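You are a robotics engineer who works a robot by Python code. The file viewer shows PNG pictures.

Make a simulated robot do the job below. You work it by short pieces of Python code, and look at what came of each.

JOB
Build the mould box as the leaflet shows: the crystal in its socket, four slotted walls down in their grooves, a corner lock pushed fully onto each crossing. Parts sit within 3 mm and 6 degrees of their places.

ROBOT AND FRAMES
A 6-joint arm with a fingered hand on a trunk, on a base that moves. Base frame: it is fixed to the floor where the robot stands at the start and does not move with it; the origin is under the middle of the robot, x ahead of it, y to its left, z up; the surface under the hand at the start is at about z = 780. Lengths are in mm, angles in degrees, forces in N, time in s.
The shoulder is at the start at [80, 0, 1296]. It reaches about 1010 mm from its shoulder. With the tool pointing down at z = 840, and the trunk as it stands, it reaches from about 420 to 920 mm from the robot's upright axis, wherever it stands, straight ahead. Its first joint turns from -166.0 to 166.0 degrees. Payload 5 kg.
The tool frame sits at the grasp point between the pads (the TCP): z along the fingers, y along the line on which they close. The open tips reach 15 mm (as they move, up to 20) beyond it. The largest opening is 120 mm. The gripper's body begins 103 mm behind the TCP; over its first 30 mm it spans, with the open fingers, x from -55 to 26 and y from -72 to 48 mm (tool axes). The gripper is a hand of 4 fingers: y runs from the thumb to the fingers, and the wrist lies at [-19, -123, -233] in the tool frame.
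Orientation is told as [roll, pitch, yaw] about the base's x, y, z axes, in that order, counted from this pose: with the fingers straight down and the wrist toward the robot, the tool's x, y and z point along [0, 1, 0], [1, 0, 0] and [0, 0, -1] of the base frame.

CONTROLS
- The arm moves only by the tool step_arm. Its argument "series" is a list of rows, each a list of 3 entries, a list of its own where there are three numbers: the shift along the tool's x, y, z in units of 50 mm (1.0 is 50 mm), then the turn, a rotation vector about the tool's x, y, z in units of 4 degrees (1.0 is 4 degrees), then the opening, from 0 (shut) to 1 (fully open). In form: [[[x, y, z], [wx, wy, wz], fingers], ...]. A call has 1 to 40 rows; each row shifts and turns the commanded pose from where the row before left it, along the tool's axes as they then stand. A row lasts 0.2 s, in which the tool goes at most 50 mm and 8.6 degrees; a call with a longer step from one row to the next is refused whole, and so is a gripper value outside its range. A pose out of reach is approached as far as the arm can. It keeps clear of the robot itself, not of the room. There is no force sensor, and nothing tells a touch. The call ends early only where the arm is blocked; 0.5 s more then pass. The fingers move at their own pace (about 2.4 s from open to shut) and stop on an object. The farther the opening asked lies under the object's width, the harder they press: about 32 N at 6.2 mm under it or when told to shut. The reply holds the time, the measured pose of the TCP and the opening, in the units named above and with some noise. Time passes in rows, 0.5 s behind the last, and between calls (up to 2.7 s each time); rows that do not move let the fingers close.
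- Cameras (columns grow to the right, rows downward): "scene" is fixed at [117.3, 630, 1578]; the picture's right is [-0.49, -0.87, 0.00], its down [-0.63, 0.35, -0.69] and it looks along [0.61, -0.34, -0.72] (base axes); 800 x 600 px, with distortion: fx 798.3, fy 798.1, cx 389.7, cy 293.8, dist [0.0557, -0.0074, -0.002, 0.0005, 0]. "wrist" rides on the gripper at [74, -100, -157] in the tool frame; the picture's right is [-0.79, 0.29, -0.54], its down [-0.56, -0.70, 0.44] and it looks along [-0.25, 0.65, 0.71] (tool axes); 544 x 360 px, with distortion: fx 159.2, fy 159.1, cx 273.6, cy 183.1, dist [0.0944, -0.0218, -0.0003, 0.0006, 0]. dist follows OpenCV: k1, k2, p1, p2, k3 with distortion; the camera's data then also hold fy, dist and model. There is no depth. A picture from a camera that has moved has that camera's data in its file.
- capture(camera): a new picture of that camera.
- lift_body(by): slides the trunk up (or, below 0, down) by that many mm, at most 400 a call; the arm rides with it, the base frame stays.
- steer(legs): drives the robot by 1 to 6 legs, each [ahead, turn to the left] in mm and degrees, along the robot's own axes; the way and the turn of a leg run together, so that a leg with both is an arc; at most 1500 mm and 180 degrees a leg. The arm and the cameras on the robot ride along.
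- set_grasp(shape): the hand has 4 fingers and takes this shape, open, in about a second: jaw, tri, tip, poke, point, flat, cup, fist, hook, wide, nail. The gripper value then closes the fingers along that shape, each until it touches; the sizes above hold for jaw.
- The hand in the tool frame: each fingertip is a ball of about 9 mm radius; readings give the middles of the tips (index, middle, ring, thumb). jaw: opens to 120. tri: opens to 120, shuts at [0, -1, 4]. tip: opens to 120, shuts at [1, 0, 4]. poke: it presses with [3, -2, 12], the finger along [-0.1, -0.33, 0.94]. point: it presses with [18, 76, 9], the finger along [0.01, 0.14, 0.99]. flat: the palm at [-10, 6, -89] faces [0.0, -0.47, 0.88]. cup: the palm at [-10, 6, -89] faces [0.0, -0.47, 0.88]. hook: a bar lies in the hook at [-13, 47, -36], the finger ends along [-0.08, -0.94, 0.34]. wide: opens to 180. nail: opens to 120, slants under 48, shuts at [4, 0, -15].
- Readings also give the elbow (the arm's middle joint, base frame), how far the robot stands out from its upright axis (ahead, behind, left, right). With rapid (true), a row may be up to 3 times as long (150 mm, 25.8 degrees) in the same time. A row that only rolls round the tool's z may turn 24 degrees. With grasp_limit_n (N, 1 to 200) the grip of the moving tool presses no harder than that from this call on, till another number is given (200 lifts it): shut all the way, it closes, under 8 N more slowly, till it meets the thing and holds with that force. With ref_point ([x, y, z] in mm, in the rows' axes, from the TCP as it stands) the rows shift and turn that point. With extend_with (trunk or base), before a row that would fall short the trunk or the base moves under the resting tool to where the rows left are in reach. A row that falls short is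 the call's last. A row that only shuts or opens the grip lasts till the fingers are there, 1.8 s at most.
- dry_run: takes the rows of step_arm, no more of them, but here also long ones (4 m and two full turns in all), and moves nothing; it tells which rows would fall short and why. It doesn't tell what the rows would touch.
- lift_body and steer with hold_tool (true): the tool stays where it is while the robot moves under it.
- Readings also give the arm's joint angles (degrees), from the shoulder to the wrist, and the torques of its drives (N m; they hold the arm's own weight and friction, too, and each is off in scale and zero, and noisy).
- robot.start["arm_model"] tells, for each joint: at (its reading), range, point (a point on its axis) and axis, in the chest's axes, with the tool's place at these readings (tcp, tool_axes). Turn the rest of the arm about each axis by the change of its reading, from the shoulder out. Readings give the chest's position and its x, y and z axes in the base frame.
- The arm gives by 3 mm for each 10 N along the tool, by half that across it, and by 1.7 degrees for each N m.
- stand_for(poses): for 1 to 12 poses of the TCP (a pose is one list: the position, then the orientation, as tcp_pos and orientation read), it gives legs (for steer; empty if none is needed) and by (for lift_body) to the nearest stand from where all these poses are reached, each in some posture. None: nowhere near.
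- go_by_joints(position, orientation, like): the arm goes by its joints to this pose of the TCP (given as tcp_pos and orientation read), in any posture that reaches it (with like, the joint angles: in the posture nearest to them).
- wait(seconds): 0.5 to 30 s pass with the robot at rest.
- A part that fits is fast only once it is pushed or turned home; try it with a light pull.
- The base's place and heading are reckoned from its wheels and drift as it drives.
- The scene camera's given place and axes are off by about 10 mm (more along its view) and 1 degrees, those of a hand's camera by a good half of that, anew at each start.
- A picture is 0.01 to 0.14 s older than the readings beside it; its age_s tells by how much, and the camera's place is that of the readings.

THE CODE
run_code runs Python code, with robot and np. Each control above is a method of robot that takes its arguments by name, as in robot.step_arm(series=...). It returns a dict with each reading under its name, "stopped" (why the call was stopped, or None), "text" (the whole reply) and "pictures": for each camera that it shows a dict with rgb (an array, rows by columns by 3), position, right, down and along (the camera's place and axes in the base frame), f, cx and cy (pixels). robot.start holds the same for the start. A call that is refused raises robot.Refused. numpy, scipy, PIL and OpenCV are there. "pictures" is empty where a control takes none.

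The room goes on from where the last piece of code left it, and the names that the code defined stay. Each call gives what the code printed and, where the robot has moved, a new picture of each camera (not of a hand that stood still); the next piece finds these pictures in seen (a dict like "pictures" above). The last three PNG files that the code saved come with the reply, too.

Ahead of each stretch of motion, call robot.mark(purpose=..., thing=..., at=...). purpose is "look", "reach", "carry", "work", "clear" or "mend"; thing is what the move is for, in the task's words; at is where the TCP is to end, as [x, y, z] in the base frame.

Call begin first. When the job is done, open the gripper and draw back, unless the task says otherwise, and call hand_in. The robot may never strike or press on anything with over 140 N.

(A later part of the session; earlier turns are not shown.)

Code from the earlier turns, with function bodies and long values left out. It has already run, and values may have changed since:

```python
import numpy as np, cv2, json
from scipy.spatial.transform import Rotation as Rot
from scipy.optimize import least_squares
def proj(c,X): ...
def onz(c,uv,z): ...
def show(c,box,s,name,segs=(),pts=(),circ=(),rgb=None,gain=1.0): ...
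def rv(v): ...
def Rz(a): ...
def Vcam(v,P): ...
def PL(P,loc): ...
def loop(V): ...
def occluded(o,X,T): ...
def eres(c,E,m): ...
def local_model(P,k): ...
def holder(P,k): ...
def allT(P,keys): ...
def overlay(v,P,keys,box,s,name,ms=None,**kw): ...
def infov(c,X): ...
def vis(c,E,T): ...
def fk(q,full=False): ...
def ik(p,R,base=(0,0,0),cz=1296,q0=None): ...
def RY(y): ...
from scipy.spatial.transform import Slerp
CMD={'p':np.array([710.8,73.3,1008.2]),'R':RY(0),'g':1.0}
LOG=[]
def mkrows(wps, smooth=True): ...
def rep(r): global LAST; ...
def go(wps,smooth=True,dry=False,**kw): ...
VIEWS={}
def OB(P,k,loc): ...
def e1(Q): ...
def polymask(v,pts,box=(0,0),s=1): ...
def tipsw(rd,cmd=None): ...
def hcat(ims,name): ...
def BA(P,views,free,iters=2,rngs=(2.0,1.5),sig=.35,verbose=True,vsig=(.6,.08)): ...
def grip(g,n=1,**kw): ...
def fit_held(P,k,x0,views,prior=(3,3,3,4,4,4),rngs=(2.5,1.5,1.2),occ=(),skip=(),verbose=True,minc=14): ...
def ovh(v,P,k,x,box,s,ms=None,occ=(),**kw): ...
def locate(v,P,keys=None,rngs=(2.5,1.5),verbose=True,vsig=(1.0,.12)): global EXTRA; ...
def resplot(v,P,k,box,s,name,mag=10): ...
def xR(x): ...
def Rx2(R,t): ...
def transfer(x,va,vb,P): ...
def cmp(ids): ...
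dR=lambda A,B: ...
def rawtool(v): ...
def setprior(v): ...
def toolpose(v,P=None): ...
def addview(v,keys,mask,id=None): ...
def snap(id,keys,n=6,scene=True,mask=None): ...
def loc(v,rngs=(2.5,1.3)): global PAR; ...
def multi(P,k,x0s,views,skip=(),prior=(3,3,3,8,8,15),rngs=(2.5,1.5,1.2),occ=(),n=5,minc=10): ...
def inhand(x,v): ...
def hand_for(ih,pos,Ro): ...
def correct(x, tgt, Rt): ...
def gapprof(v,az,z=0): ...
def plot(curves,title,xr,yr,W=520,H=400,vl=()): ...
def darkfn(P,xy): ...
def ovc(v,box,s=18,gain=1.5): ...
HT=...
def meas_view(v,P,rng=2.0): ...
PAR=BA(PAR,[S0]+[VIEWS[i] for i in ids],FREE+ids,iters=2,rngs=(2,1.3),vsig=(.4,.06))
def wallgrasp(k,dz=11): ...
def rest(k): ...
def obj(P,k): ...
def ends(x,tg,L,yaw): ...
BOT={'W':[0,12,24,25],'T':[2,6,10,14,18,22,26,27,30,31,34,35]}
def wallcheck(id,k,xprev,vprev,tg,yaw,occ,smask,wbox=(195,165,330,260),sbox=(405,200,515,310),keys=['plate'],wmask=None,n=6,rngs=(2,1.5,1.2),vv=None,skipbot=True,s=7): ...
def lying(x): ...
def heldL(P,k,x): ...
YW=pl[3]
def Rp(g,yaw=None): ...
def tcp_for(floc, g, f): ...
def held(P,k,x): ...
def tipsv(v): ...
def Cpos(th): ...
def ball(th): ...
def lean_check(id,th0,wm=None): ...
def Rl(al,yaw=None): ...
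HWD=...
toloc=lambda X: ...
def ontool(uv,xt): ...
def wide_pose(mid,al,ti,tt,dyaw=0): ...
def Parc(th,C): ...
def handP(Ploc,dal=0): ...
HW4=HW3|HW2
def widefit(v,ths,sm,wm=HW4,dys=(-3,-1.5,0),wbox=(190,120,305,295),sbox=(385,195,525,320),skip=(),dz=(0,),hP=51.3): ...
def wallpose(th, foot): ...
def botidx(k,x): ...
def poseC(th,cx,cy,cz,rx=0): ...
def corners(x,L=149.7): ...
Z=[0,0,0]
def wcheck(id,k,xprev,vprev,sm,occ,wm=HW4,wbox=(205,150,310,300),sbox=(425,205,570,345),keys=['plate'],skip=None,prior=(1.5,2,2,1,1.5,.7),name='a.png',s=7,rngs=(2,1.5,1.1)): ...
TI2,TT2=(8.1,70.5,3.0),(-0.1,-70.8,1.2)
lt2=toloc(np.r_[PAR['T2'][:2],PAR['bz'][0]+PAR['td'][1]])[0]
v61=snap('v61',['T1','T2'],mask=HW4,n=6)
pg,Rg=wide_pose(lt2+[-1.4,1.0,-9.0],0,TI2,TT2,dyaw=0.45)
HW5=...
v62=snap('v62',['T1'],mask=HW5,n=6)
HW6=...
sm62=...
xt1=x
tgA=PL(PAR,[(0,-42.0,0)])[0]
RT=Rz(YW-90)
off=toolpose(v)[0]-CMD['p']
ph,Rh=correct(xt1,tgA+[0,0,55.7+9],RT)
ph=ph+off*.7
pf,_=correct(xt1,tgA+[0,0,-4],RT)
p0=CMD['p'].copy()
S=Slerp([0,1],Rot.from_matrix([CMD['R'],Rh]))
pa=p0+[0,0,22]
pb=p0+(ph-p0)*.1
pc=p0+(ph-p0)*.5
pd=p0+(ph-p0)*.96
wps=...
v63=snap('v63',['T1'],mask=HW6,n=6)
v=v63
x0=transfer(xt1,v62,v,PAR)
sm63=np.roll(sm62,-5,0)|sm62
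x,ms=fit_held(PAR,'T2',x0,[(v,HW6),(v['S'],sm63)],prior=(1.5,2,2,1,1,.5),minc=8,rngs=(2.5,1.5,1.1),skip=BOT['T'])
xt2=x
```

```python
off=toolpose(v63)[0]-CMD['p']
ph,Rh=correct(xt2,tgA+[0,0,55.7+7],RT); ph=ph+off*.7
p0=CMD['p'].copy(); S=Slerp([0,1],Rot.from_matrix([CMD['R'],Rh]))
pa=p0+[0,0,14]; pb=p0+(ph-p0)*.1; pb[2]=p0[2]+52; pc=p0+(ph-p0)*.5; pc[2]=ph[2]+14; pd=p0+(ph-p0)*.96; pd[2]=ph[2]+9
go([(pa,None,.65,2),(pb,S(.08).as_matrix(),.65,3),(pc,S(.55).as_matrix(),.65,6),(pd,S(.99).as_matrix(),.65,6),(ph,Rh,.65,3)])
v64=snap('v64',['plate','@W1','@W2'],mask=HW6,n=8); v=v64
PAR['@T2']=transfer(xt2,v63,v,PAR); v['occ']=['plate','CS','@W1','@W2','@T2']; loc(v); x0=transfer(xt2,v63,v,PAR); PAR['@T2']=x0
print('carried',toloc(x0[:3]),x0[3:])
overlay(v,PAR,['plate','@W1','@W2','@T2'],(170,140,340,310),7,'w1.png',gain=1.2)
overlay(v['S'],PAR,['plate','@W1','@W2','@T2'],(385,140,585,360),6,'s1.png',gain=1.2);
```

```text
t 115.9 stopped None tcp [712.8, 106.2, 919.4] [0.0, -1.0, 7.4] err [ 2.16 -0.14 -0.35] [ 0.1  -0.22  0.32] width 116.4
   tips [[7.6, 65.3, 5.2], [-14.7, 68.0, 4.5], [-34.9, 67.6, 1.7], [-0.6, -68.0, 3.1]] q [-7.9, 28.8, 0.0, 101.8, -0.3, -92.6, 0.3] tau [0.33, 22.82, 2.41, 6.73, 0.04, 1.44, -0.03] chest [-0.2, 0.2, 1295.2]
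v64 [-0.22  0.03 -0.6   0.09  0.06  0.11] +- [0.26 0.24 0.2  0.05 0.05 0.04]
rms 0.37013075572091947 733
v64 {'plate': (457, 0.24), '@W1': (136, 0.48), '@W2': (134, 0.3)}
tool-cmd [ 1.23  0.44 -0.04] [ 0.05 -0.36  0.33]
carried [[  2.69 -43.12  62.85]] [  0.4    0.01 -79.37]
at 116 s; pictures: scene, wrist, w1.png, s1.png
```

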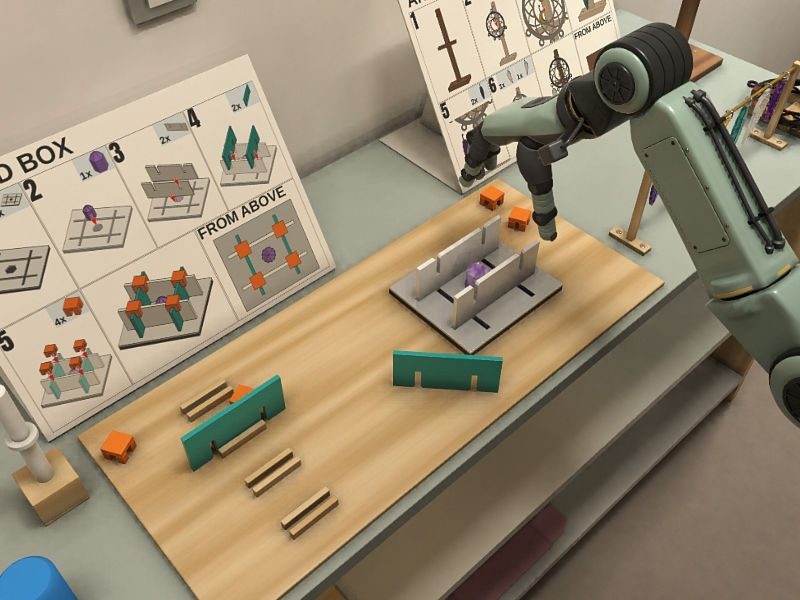

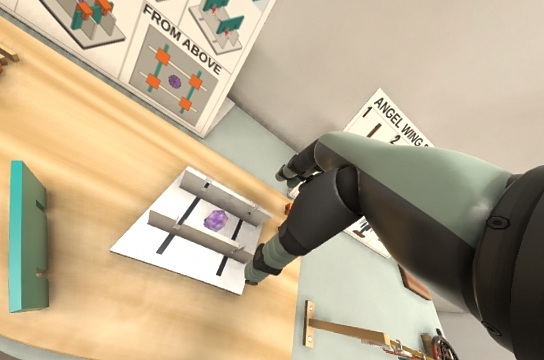

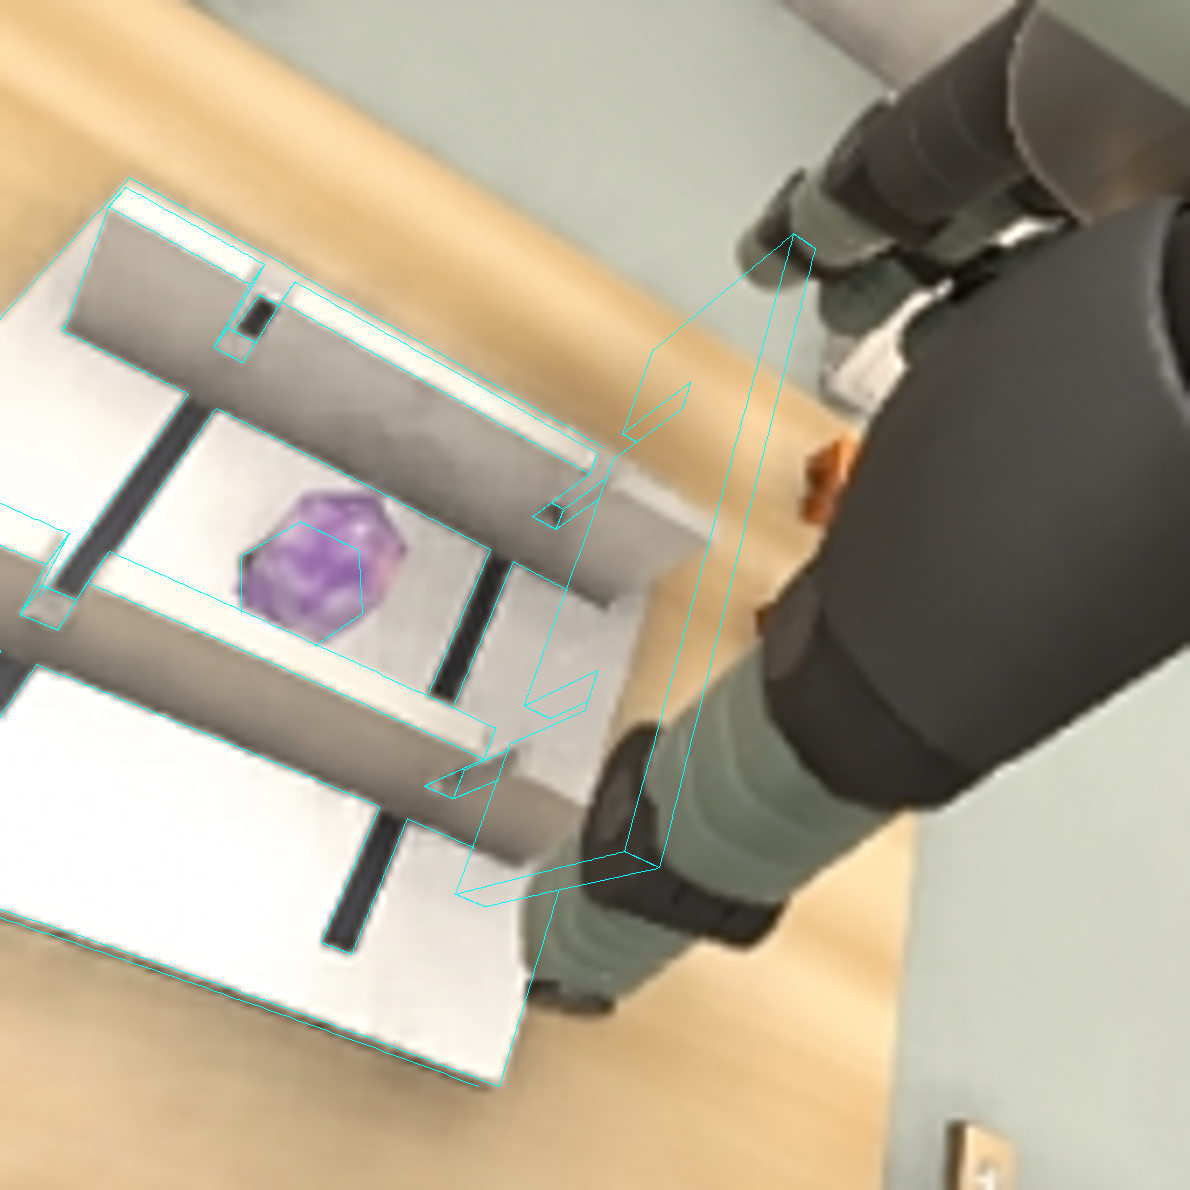

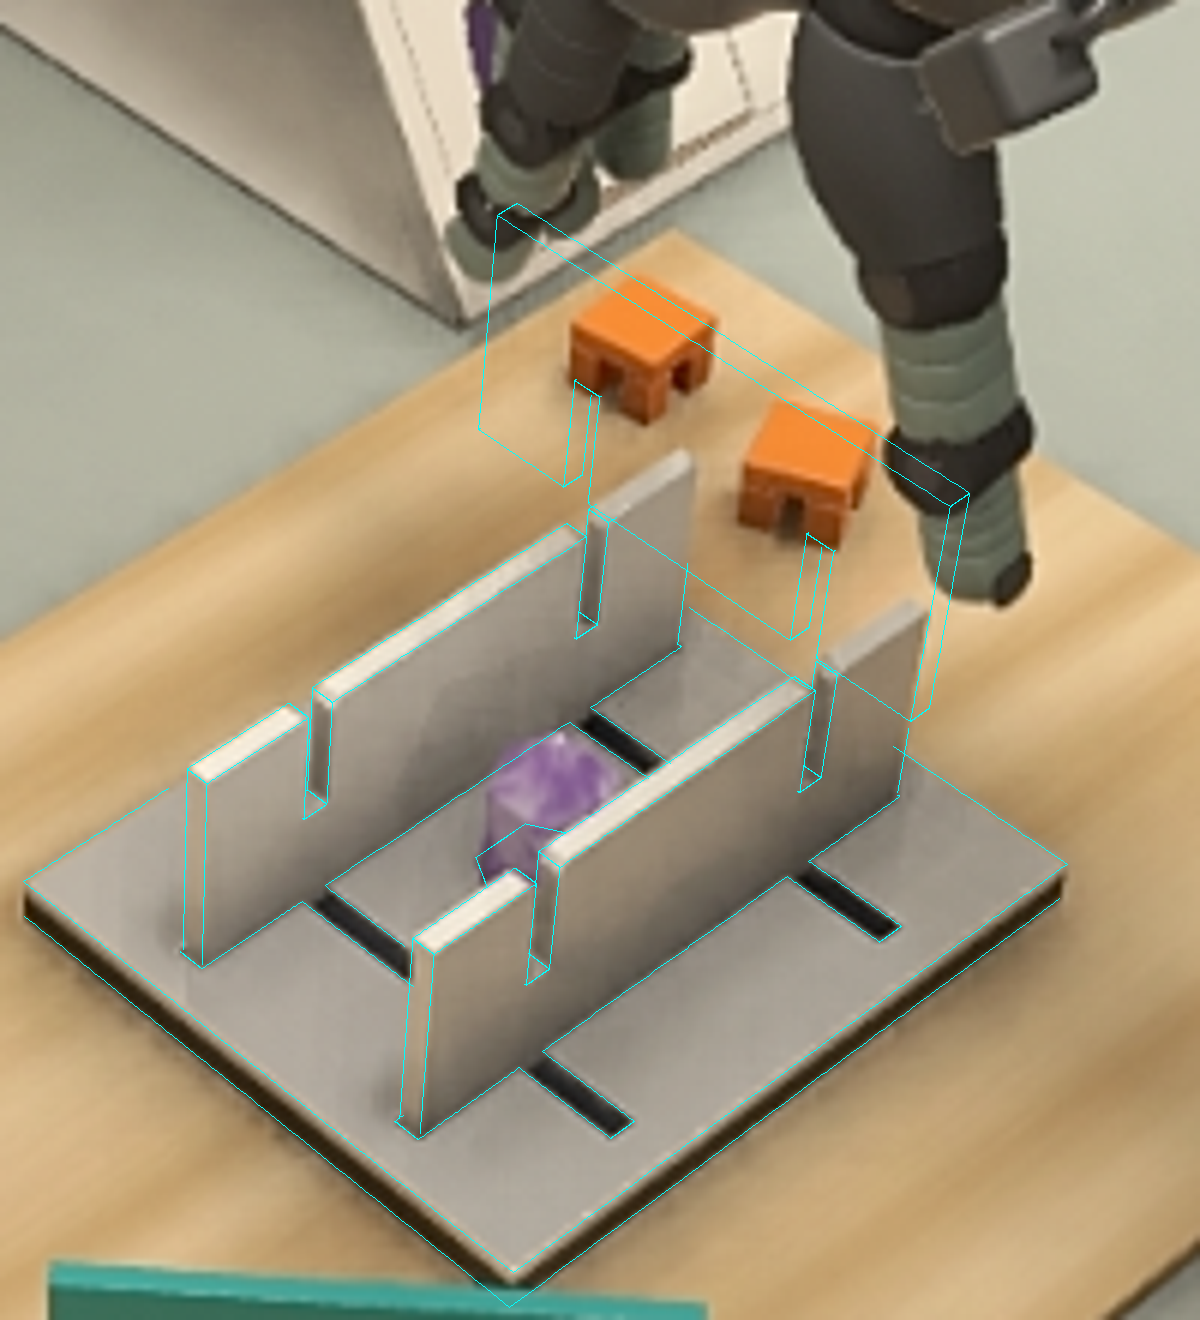

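```python
cs=Vcam(v64['S'],PAR); cw=Vcam(v64,PAR)
A=onz(cs,[(394,351),(502,357)],790.2+59.3); print(A,np.linalg.norm(A[0]-A[1]))
mid=A.mean(0); d=A[0]-A[1]; yaw=np.degrees(np.arctan2(d[1],d[0]))-90; print(mid,yaw)
x0=np.r_[mid[:2],790.2,0,0,yaw]
nm=np.zeros((600,800),bool)
x=multi(PAR,'T2',[x0+np.r_[Rz(yaw)@[dx,0,0],0,0,0] for dx in (-4,-2,0,2)],[(v64,HW6),(v64['S'],nm)],prior=(4,4,.3,.3,.5,3),rngs=(3,2,1.2))
x,ms=fit_held(PAR,'T2',x,[(v64,HW6),(v64['S'],nm)],prior=(3,3,1,1,1,3),minc=10,rngs=(1.5,1.1))
print(x,toloc(x[:3])); xs2=x
hcat([ovh(v64,PAR,'T2',x,(0,150,80,320),6,ms[0],gain=1.2),ovh(v64['S'],PAR,'T2',x,(380,300,520,410),9,ms[1])],'a.png')
for k,vv in VIEWS.items():
    if 'rd' in vv and 'cmd' in vv: print(k,vv['rd']['t'],vv['rd']['shape'],round(vv['cmd']['g'],2),vv['rd']['gripper_width'],vv['rd']['tcp_pos'],vv['rd']['fingertips'][0],vv['rd']['fingertips'][1],vv['rd']['fingertips'][3]) if vv['rd']['t']<58 else None
```

```text
[[630.43 321.38 849.5 ]
 [558.4  221.47 849.5 ]] 123.16732311044474
[594.41 271.43 849.5 ] -35.78799925138398
(878.2, array([593.09, 273.06, 790.51,  -0.08,  -0.22, -36.38]))
(873.2, array([593.08, 273.07, 790.51,  -0.08,  -0.21, -36.38]))
(529.9, array([593.84, 272.9 , 789.69,   0.95,  -0.2 , -35.51]))
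(520.6, array([595.6 , 271.36, 785.63,  -0.08,   1.21, -36.34]))
x [593.09 273.05 790.51  -0.09  -0.22 -36.38] +- [0.04 0.05 0.05 0.07 0.04 0.03]
rms 0.3689255032221949 1028
[(571, 0.27), (451, 0.21)]
[593.09 273.05 790.51  -0.09  -0.22 -36.38] [[-85.42 139.02 -13.08]]
Traceback (most recent call last):
  File "code109", line 11, in <module>
    if 'rd' in vv and 'cmd' in vv: print(k,vv['rd']['t'],vv['rd']['shape'],round(vv['cmd']['g'],2),vv['rd']['gripper_width'],vv['rd']['tcp_pos'],vv['rd']['fingertips'][0],vv['rd']['fingertips'][1],vv['rd']['fingertips'][3]) if vv['rd']['t']<58 else None
                                                                                 ~~~~~~~~~^^^^^
KeyError: 'g'
at 116 s; pictures: a.png
```

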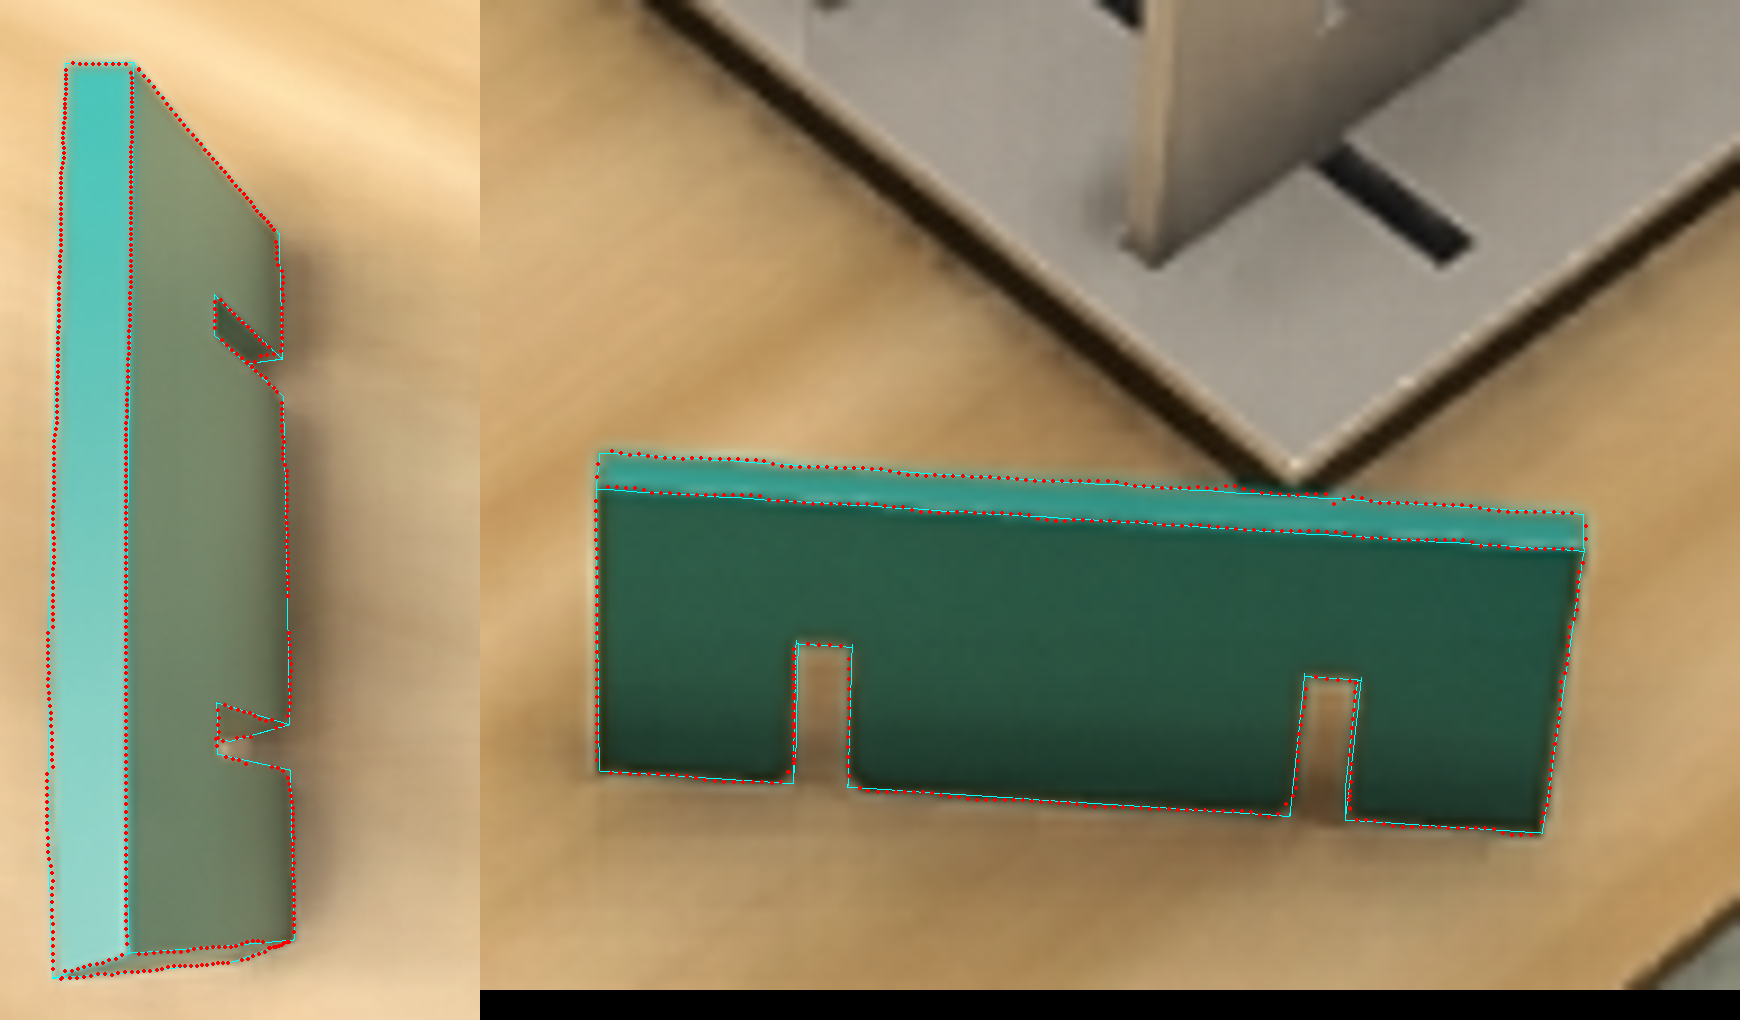

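```python
for c_,r_ in LOG:
    if r_['t']<47: print(r_['t'],r_['shape'],round(c_.get('g',-1),3),r_['gripper_width'],r_['tcp_pos'],r_['fingertips'][0],r_['fingertips'][1],r_['fingertips'][3],r_['joint torques'][1],r_['joint torques'][3])
print([(k,vv['rd']['t']) for k,vv in VIEWS.items() if 'rd' in vv and 't' in vv['rd']])
```

```text
3.2 tip 0.5 57.9 [748.8, 310.7, 863.0] [0.1, 38.5, 4.6] [-12.1, -3.6, -55.1] [1.3, -39.1, 3.1] 27.54 8.31
4.4 tip 0.36 44.7 [747.0, 310.6, 817.0] [-0.3, 29.3, 3.7] [-10.8, -4.5, -55.2] [-0.1, -31.2, 2.6] 26.91 8.1
5.9 tip 0.0 27.2 [746.9, 310.5, 817.0] [1.6, 19.7, 5.8] [-11.5, -4.1, -58.1] [-0.3, -23.1, 3.0] 27.52 8.01
8.3 tip 0.0 25.0 [701.4, 153.5, 843.7] [2.2, 20.4, 5.1] [-11.5, -2.8, -69.3] [-0.3, -23.1, 3.0] 21.75 7.78
9.3 tip 0.0 25.0 [702.3, 150.3, 831.4] [2.2, 20.4, 5.1] [-11.5, -2.8, -69.3] [-0.3, -23.1, 3.0] 21.49 7.57
10.7 tip 0.0 24.1 [703.1, 150.6, 824.3] [1.8, 18.5, 4.6] [-11.5, -2.8, -69.3] [3.1, -20.6, 2.5] 17.79 5.58
12.8 tip 0.36 42.2 [703.2, 149.9, 826.1] [0.0, 30.7, 5.5] [-11.6, -3.1, -59.8] [-0.5, -31.4, 3.2] 22.79 7.54
14.7 tip 0.36 43.6 [702.8, 151.7, 827.2] [0.0, 30.7, 5.5] [-10.9, -3.7, -55.8] [-0.5, -31.4, 3.2] 23.55 7.09
16.6 tip 0.0 22.3 [703.3, 151.7, 827.7] [0.6, 18.9, 5.0] [-10.4, -3.8, -64.2] [0.3, -21.6, 3.4] 21.62 6.83
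18.5 tip 0.0 21.9 [704.7, 153.6, 831.4] [0.8, 17.7, 5.0] [-10.8, -3.2, -69.3] [1.5, -21.9, 3.2] 27.24 7.0
19.6 tip 0.0 21.9 [709.4, 151.8, 827.3] [0.8, 17.7, 5.0] [-10.8, -3.2, -69.3] [1.5, -21.9, 3.2] 27.57 6.65
20.1 tip 0.0 21.9 [708.1, 152.2, 827.3] [0.8, 17.7, 5.0] [-10.8, -3.2, -69.3] [1.5, -21.9, 3.2] 27.68 7.0
21.0 tip 0.0 22.0 [707.6, 153.3, 827.7] [0.8, 17.7, 5.0] [-10.8, -3.2, -69.3] [1.5, -21.9, 3.2] 24.18 4.47
22.2 tip 0.0 22.4 [707.7, 152.8, 827.8] [0.8, 17.7, 5.0] [-10.8, -3.2, -69.3] [1.5, -21.9, 3.2] 26.64 5.63
23.0 tip 0.0 22.5 [707.7, 152.6, 827.8] [0.8, 17.7, 5.0] [-10.8, -3.2, -69.3] [0.9, -22.1, 3.1] 25.25 4.96
24.9 tip 0.0 22.3 [706.8, 150.1, 829.0] [2.3, 19.2, 4.8] [-11.5, -2.7, -70.1] [0.4, -22.5, 2.6] 25.08 7.49
26.1 tip 0.0 23.8 [707.7, 150.9, 823.7] [1.4, 18.3, 4.7] [-11.5, -2.7, -70.1] [0.3, -21.5, 3.4] 24.54 7.4
27.3 tip 0.0 22.5 [707.2, 150.1, 823.9] [1.6, 18.3, 5.1] [-11.0, -3.2, -68.7] [1.0, -22.0, 2.7] 19.47 4.2
30.0 tip 0.6 70.9 [706.6, 165.5, 889.3] [-0.1, 45.5, 4.4] [-12.1, -3.7, -56.2] [0.2, -46.3, 3.9] 24.05 6.92
30.9 tri 1.0 112.1 [706.7, 165.3, 889.0] [12.7, 68.9, 4.0] [-12.1, 61.1, 5.2] [0.1, -69.6, 2.2] 24.35 7.27
33.9 tri 0.3 35.0 [720.2, 521.9, 874.0] [10.2, 26.4, 5.1] [-11.0, 25.7, 3.9] [-0.3, -28.4, 4.1] 32.24 6.97
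35.2 tri 0.16 20.9 [720.9, 524.7, 842.7] [11.1, 20.6, 5.3] [-10.9, 19.6, 4.5] [-0.4, -19.1, 3.0] 33.09 8.21
37.1 tri 0.0 0.1 [722.0, 524.0, 843.3] [10.8, 8.7, 4.5] [-11.0, 9.0, 5.4] [0.0, -9.6, 4.3] 33.62 7.76
40.5 tri 0.0 0.1 [735.6, 158.0, 864.1] [10.8, 8.7, 4.5] [-11.8, 8.9, 4.7] [0.0, -9.6, 4.3] 23.01 6.41
41.6 tri 0.0 0.1 [735.3, 156.9, 866.4] [11.8, 8.2, 5.2] [-11.8, 8.9, 4.7] [0.0, -9.6, 4.3] 24.46 8.06
42.3 tri 0.0 0.1 [733.3, 159.0, 867.2] [11.8, 8.2, 5.2] [-11.8, 8.9, 4.7] [0.0, -9.6, 4.3] 24.0 7.72
43.2 tri 0.0 0.1 [735.1, 157.9, 860.1] [11.8, 8.2, 5.2] [-11.8, 8.9, 4.7] [0.0, -9.6, 4.3] 22.35 6.84
44.0 tri 0.0 0.1 [735.4, 158.0, 859.7] [11.8, 8.2, 5.2] [-11.8, 8.9, 4.7] [0.0, -9.6, 4.3] 18.25 4.16
45.5 tri 0.25 29.6 [734.4, 158.1, 887.3] [11.1, 24.3, 5.8] [-12.4, 23.5, 4.1] [0.0, -25.0, 3.3] 24.25 6.76
[('w0', 0.0), ('w1', 3.2), ('w2', 4.4), ('w3', 5.9), ('w4', 8.3), ('w5', 9.3), ('w6', 10.7), ('w7', 12.8), ('w8', 14.7), ('w9', 16.6), ('w10', 18.5), ('w11', 19.6), ('w12', 20.1), ('w13', 21.0), ('w14', 22.2), ('w15', 23.0), ('w16', 24.9), ('w17', 26.1), ('w18', 27.3), ('w19', 33.9), ('w20', 37.1), ('w21', 40.5), ('w22', 41.6), ('w23', 42.3), ('w24', 43.2), ('w25', 44.0), ('w26', 48.8), ('w27', 52.5), ('w28', 54.5), ('w29', 56.4), ('w30', 58.1), ('v40', 63.6), ('v41', 65.2), ('v42', 67.0), ('v43', 69.1), ('v44', 71.5), ('v45', 73.8), ('v46', 75.6), ('v47', 77.3), ('v48', 79.8), ('v49', 81.5), ('v50', 83.3), ('v51', 84.4), ('v52', 87.1), ('v53', 91.6), ('v54', 94.3), ('v55', 95.4), ('v56', 96.6), ('v57', 100.3), ('v58', 101.4), ('v59', 102.8), ('v60', 104.6), ('v61', 108.1), ('v62', 110.4), ('v63', 111.3), ('v64', 115.9)]
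at 116 s; pictures: none, as the robot has not moved
```

```python
hcat([show(VIEWS[k],(225,160,325,260),8,None,gain=1.7) for k in ('w20','w21')],'a.png')
def sbox(vv,r=45):
    u=proj(Vcam(vv['S'],PAR),vv['rd']['tcp_pos'])[0].astype(int); return (u[0]-r,u[1]-r-20,u[0]+r,u[1]+r-20)
hcat([show(VIEWS[k]['S'],sbox(VIEWS[k]),9,None,gain=1.7) for k in ('w20','w21')],'b.png')
hcat([show(v63['S'],(220,480,290,560),10,None,gain=1.7),show(v63['S'],(325,400,395,480),10,None,gain=1.7)],'c.png')
```

```text
at 116 s; pictures: a.png, b.png, c.png
```

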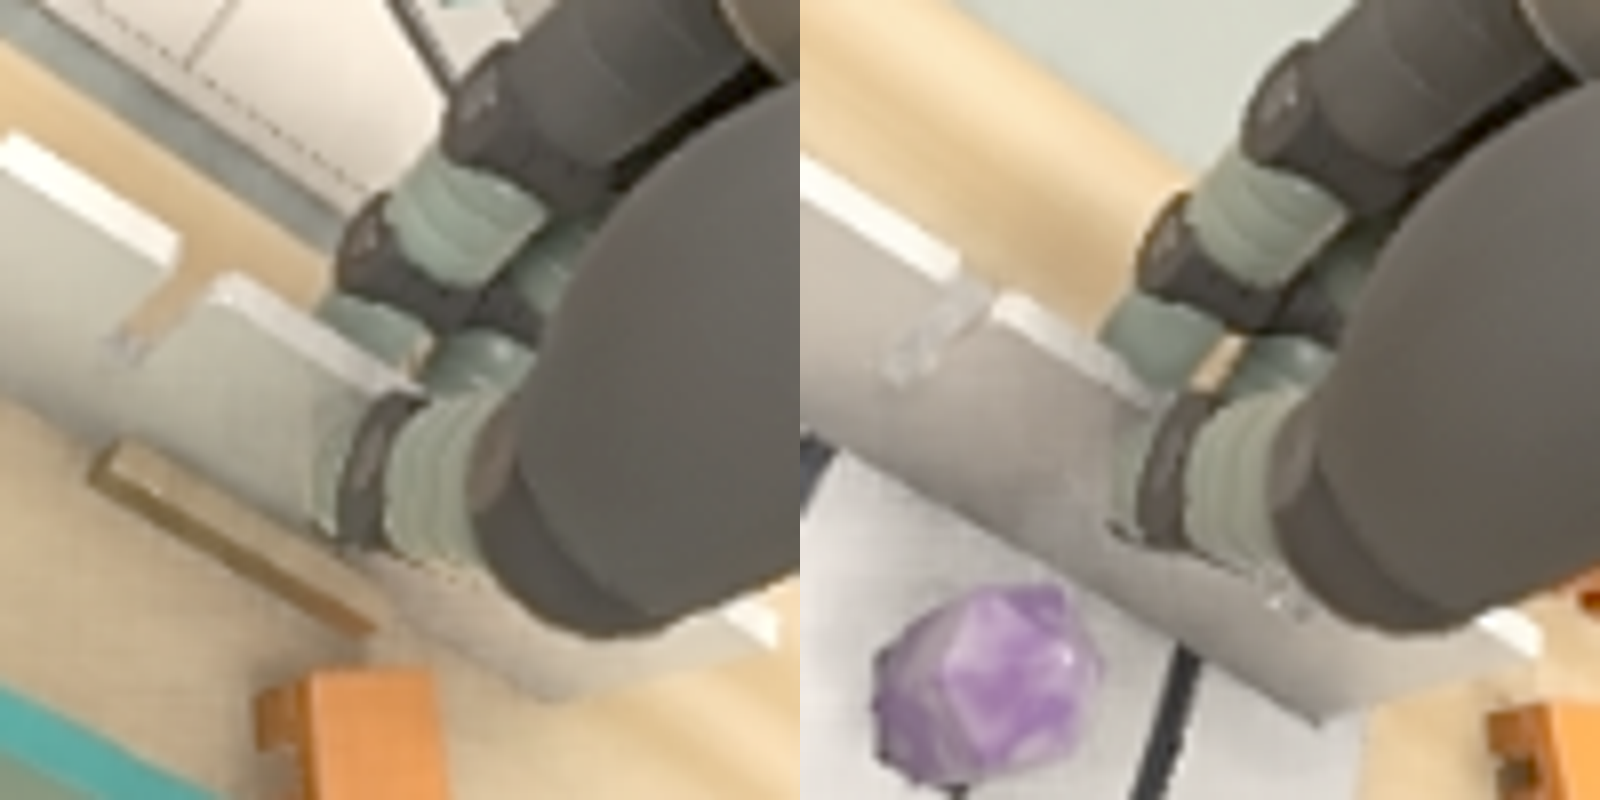

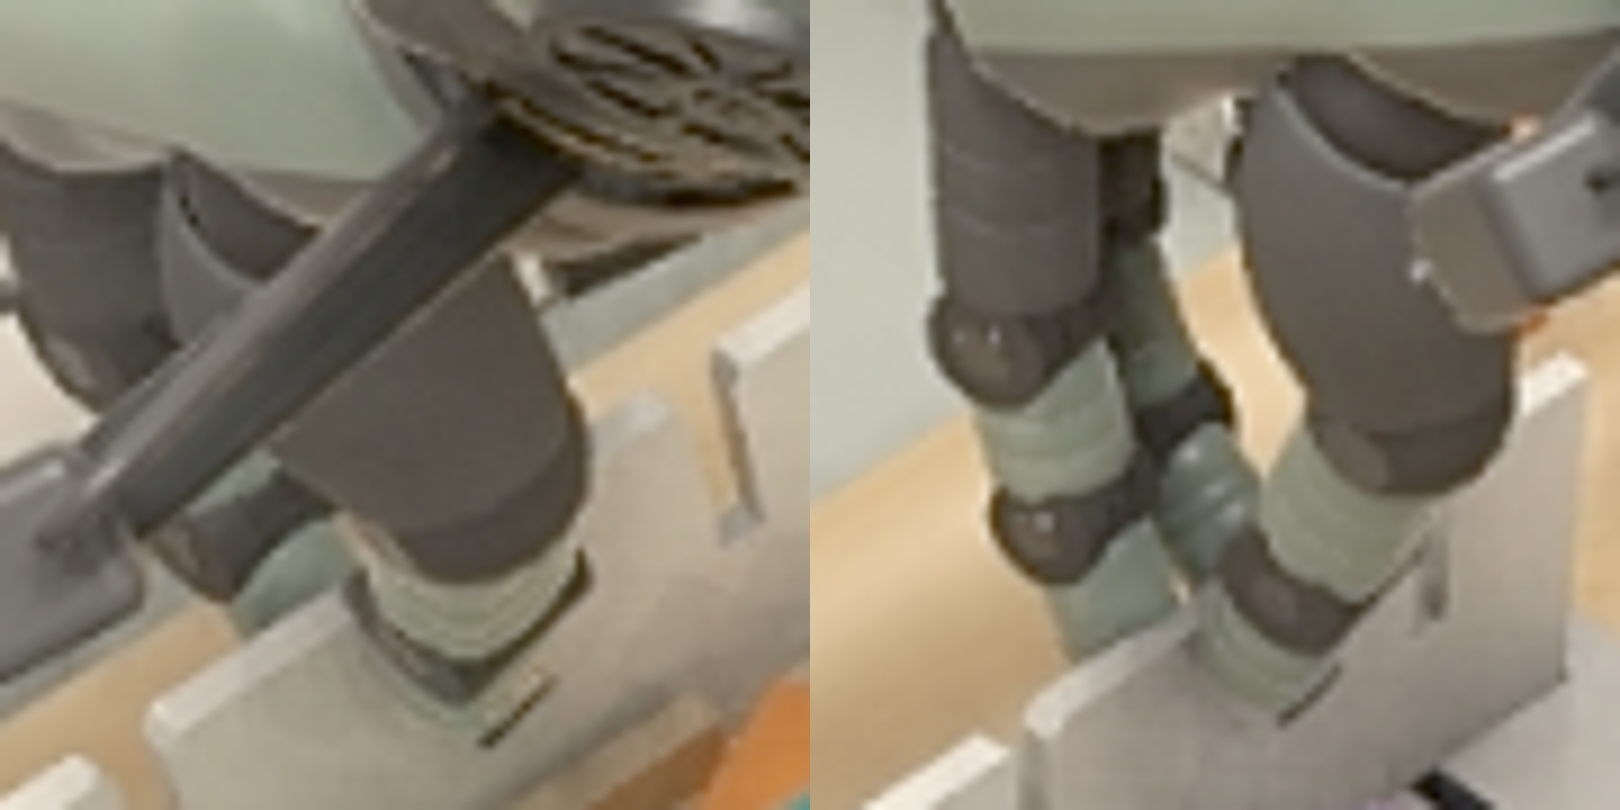

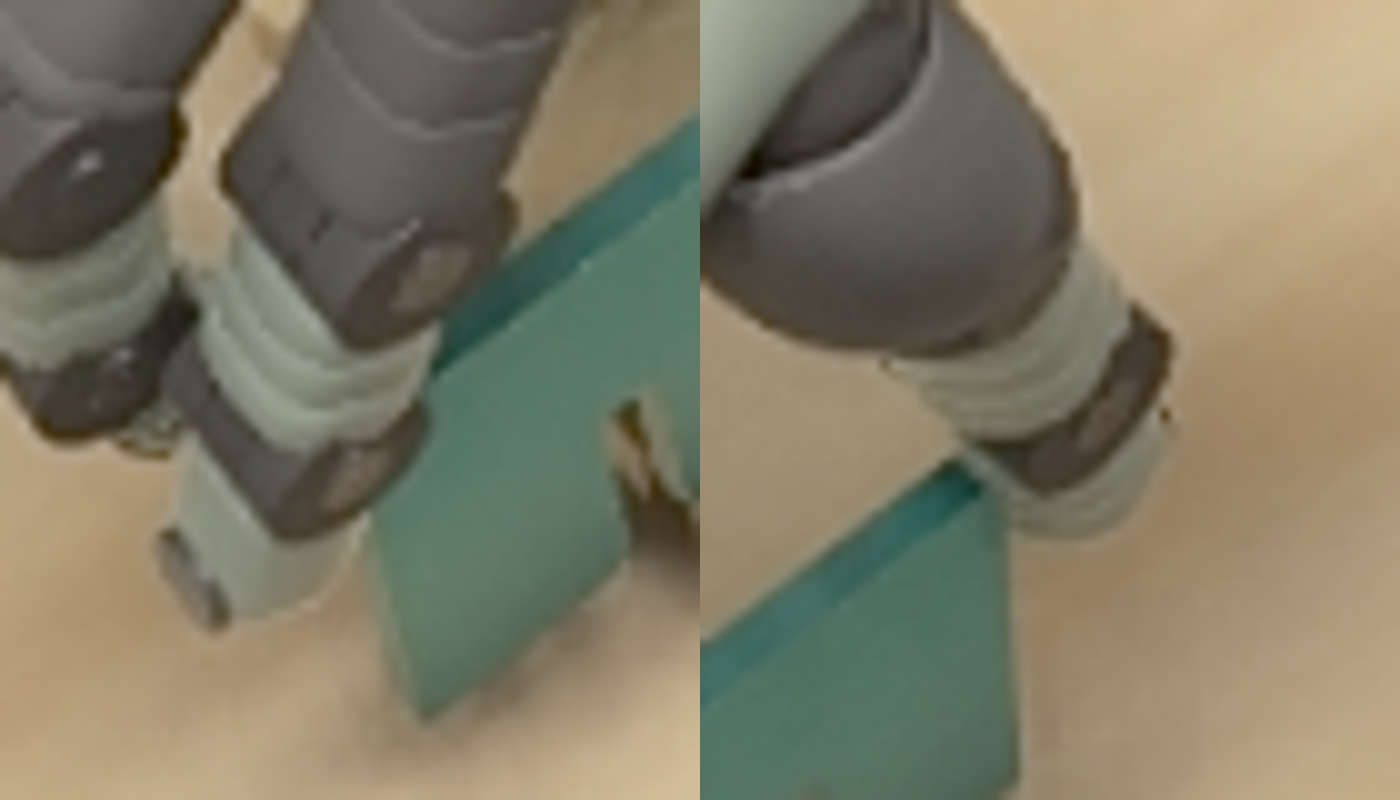

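```python
PAR['@T2']=xs2.copy(); PAR['@T2'][2:5]=[790.3,0,0]
yw=xs2[5]; top=790.3+59.3
gp=np.r_[xs2[:2],top-9+4.7]
q=LAST['joint angles']
for nm_,p_,y_ in (('hover',gp+[0,0,32],yw),('grasp',gp,yw),('lift',gp+[0,0,85],yw),('overA',tgA+[0,0,65+55],YW-90),('downA',tgA+[0,0,51],YW-90),('overB',PL(PAR,[(0,42,120)])[0],YW-90),('overB',PL(PAR,[(0,42,120)])[0],YW+90),('T1',np.r_[PAR['T1'][:2],845],YW),('T1up',np.r_[PAR['T1'][:2],930],YW)):
    q_,e=ik(p_,RY(y_),q0=q); print(nm_,q_.round(1),round(e,2))
```

```text
hover [ -39.4   26.8    0.    97.5  -38.1 -109.2   57.9] 0.0
grasp [ -39.4   24.9    0.    94.9  -37.3 -105.5   60.8] 0.0
lift [ -39.4   30.7    0.   101.   -40.  -114.9   52.9] 0.0
overA [ -21.1   44.3    0.    71.7  -42.  -115.    81.1] 17.14
downA [ -21.2   41.1    0.    67.7  -39.4 -111.3   86.8] 0.0
overB [ -28.2   48.8    0.    61.8  -41.  -115.    90.2] 27.21
overB [  -6.6   49.     0.    64.1   39.9 -110.6  -78.4] 0.0
T1 [-45.6  45.5   0.   57.6 -21.3 -72.7  36. ] 0.0
T1up [-45.6  48.8   0.   65.7 -20.5 -83.3  31.9] 0.0
at 116 s; pictures: none, as the robot has not moved
```

```python
cases=[('grasp',gp,yw),('lift',gp+[0,0,85],yw),('overA-',tgA+[0,0,122],YW-90),('downA-',tgA+[0,0,51],YW-90),('overB-',PL(PAR,[(0,42,122)])[0],YW-90),('overA+',tgA+[0,0,122],YW+90),('overB+',PL(PAR,[(0,42,122)])[0],YW+90),('T1',np.r_[PAR['T1'][:2],845],YW),('LA',np.r_[PAR['LA'][:2],808],15),('LB',np.r_[PAR['LB'][:2],808],34.7),('LB',np.r_[PAR['LB'][:2],808],-55.3),('LD',np.r_[PAR['LD'][:2],808],38.9),('LC',np.r_[PAR['LC'][:2],808],41)]
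for cz in (1296,1346,1376,1406,1446):
    print(cz,[(n_,int(round(ik(p_,RY(y_),cz=cz,q0=q)[0][5])),int(round(ik(p_,RY(y_),cz=cz,q0=q)[0][3])),round(ik(p_,RY(y_),cz=cz,q0=q)[1])) for n_,p_,y_ in cases])
```

```text
1296 [('grasp', -106, 95, 0), ('lift', -115, 101, 0), ('overA-', -115, 72, 18), ('downA-', -111, 68, 0), ('overB-', -115, 62, 28), ('overA+', -114, 60, 0), ('overB+', -111, 64, 0), ('T1', -73, 58, 0), ('LA', -64, 57, 0), ('LB', -76, 68, 0), ('LB', -86, 64, 0), ('LD', -60, 51, 0), ('LC', -36, 12, 50)]
1346 [('grasp', -100, 90, 0), ('lift', -110, 98, 0), ('overA-', -114, 70, 0), ('downA-', -106, 62, 0), ('overB-', -115, 63, 2), ('overA+', -108, 56, 0), ('overB+', -106, 60, 0), ('T1', -65, 50, 0), ('LA', -56, 48, 0), ('LB', -69, 60, 0), ('LB', -80, 57, 0), ('LD', -50, 41, 0), ('LC', -31, 12, 66)]
1376 [('grasp', -96, 86, 0), ('lift', -106, 95, 0), ('overA-', -110, 67, 0), ('downA-', -102, 57, 0), ('overB-', -112, 60, 0), ('overA+', -105, 52, 0), ('overB+', -102, 57, 0), ('T1', -60, 44, 0), ('LA', -50, 41, 0), ('LB', -64, 55, 0), ('LB', -75, 51, 0), ('LD', -43, 31, 0), ('LC', -28, 12, 77)]
1406 [('grasp', -92, 82, 0), ('lift', -103, 92, 0), ('overA-', -107, 63, 0), ('downA-', -98, 52, 0), ('overB-', -108, 56, 0), ('overA+', -101, 47, 0), ('overB+', -99, 52, 0), ('T1', -54, 36, 0), ('LA', -42, 30, 0), ('LB', -59, 48, 0), ('LB', -70, 43, 0), ('LD', -30, 12, 4), ('LC', -26, 12, 89)]
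1446 [('grasp', -87, 76, 0), ('lift', -98, 88, 0), ('overA-', -102, 57, 0), ('downA-', -91, 42, 0), ('overB-', -103, 49, 0), ('overA+', -95, 39, 0), ('overB+', -93, 45, 0), ('T1', -40, 12, 2), ('LA', -29, 12, 10), ('LB', -50, 35, 0), ('LB', -61, 28, 0), ('LD', -26, 12, 22), ('LC', -23, 12, 107)]
at 116 s; pictures: none, as the robot has not moved
```

```python
robot.mark(purpose='mend',thing='dropped teal slotted wall',at=[round(float(a),1) for a in gp])
r=robot.lift_body(by=80,hold_tool=True); rep(r); print(r['text'])
r=robot.set_grasp(shape='tri'); CMD['g']=1.0; rep(r)
print(robot.dry_run(series=[[Z,Z,1.0]])['text'])
```

```text
t 117.5 stopped None tcp [713.2, 106.2, 919.2] [0.0, -0.9, 7.5] err [ 2.56 -0.14 -0.55] [ 0.09 -0.12  0.42] width 116.4
   tips [[7.6, 65.3, 5.2], [-14.7, 68.0, 4.5], [-34.9, 67.6, 1.7], [-0.6, -68.0, 3.1]] q [-7.9, 23.6, 0.0, 95.5, -0.3, -81.1, 0.4] tau [0.3, 20.86, 2.21, 7.28, -0.04, 1.3, 0.04] chest [0.8, 0.4, 1376.0]
t: 117.5
tcp_pos: [713.2, 106.2, 919.2]
orientation: [0.0, -0.9, 7.5]
gripper_width: 116.4
shape: wide
fingertips: [[7.6, 65.3, 5.2], [-14.7, 68.0, 4.5], [-34.9, 67.6, 1.7], [-0.6, -68.0, 3.1]]
joint angles: [-7.9, 23.6, 0.0, 95.5, -0.3, -81.1, 0.4]
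joint torques: [0.3, 20.86, 2.21, 7.28, -0.04, 1.3, 0.04]
elbow: [272.1, 27.4, 1019.1]
trunk travel left (down, up): [-655.0, 185.0]
robot x, y, heading: [-1.9, -0.2, 0.2]
stands out: [805.0, 296.0, 338.0, 338.0]
chest position: [0.8, 0.4, 1376.0]
chest axes: [[1.0, 0.0, 0.0], [0.0, 1.0, 0.0], [0.0, 0.0, 1.0]]
t 118.4 stopped None tcp [713.1, 106.2, 919.4] [0.0, -1.0, 7.4] err [ 2.46 -0.14 -0.35] [ 0.1  -0.22  0.32] width 114.6
   tips [[11.6, 68.4, 3.8], [-10.6, 69.1, 4.9], [-32.9, -9.4, -61.8], [-0.5, -68.9, 1.7]] q [-7.9, 23.6, 0.0, 95.6, -0.3, -81.2, 0.4] tau [0.09, 21.95, 2.35, 7.93, -0.09, 1.29, -0.05] chest [0.7, 0.0, 1374.1]
every row is in reach
fingertips at the last pose, as now bent (base frame): [[779.0, 126.0, 916.0], [782.0, 104.0, 915.0], [706.0, 72.0, 981.0], [643.0, 98.0, 916.0]]
at 118 s; pictures: scene, wrist
```

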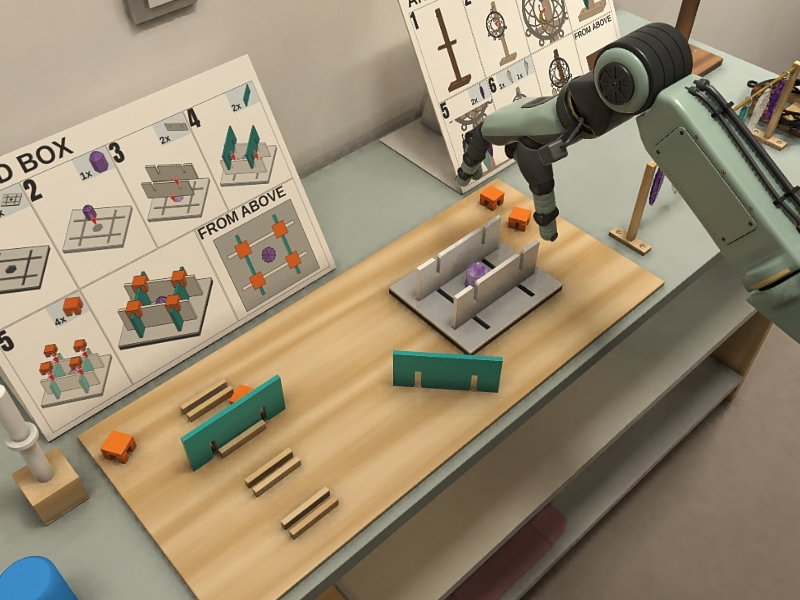

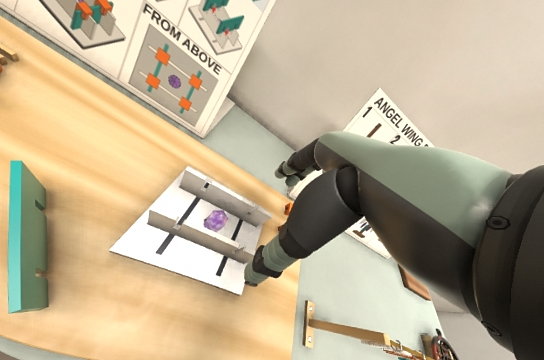

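```python
import re,ast
def resync(n=24):
    rng=np.random.default_rng(1); D=[]; ft=np.array(LAST['fingertips'])
    for i in range(n):
        s=np.r_[rng.uniform(-120,120,2),rng.uniform(-60,20)]
        t=robot.dry_run(series=[[list(s/50),[0,0,0],CMD['g']]])['text']
        m=re.search(r'base frame\): (\[\[.*?\]\])',t)
        if m and 'every row is in reach' in t: D.append((s,np.array(ast.literal_eval(m.group(1)))))
    def f(x):
        R=rv(x[3:])@CMD['R']; return np.concatenate([(CMD['p']+x[:3]+(s+ft)@R.T-T).ravel() for s,T in D])
    r=least_squares(f,np.zeros(6)); print(len(D),r.x,np.std(r.fun))
    return r.x
dx=resync()
```

```text
24 [ 1.28 -0.25 -0.82 -0.07 -0.02  0.01] 0.4057482087702458
at 118 s; pictures: scene, wrist
```

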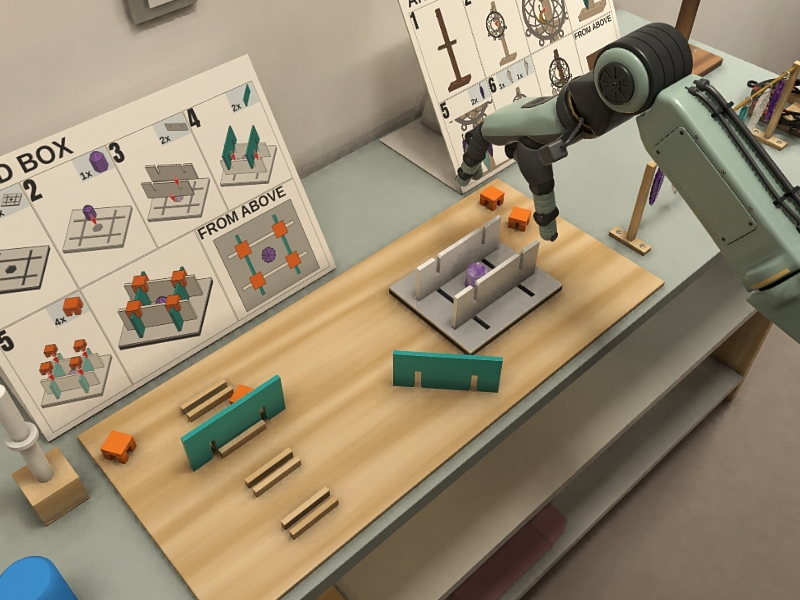

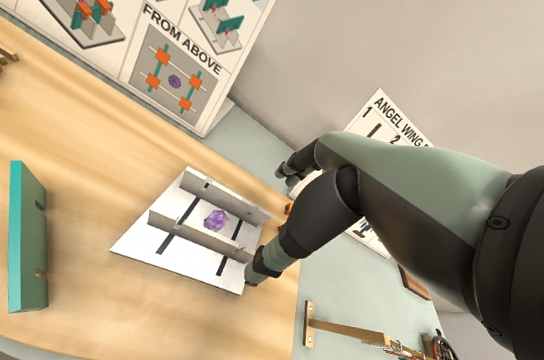

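```python
CMD['p']=CMD['p']+dx[:3]; CMD['R']=rv(dx[3:])@CMD['R']
ph=gp+[0,0,30]; p0=CMD['p'].copy(); S=Slerp([0,1],Rot.from_matrix([CMD['R'],RY(yw)]))
pm=p0+(ph-p0)*.9; pm[2]=ph[2]+14
go([(pm,S(.95).as_matrix(),.25,7),(ph,RY(yw),.25,3)],grasp_limit_n=200)
v65=snap('v65',['@T2','plate','@W1','@W2'],mask=HT,n=6); v=v65
v['occ']=['plate','CS','@W1','@W2','@T2']; loc(v)
overlay(v,PAR,['plate','@W1','@W2','@T2'],(130,100,400,330),5,'w1.png',gain=1.2,circ=[(t,9) for t in tipsv(v)])
print(((tipsv(v)-xs2[:3])@xR(xs2)).round(1))
```

```text
t 121.1 stopped None tcp [592.1, 271.8, 875.0] [0.0, 0.1, -36.2] err [-0.99 -1.25 -0.3 ] [0.06 0.08 0.18] width 26.7
   tips [[11.3, 24.4, 5.1], [-11.3, 24.0, 4.4], [-33.9, -7.4, -66.0], [-0.5, -24.4, 4.0]] q [-39.3, 22.5, 0.0, 90.1, -36.1, -99.7, 65.0] tau [-0.15, 20.66, 2.21, 7.2, -1.19, 0.63, 0.09] chest [0.7, 0.1, 1374.1]
v65 [ 0.36  0.2  -0.12 -0.04  0.08  0.06] +- [0.29 0.26 0.36 0.05 0.05 0.06]
rms 0.49527816824582127 266
v65 {'@T2': (119, 0.23), 'plate': (78, 0.55), '@W1': (63, 0.46)}
tool-cmd [-0.05 -0.83  0.12] [-0.06  0.11  0.15]
[[ 25.1  10.5  79.7]
 [ 24.8 -12.1  80.4]
 [ -6.2 -34.7 151. ]
 [-23.6  -1.4  81. ]]
at 121 s; pictures: scene, wrist, w1.png
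```

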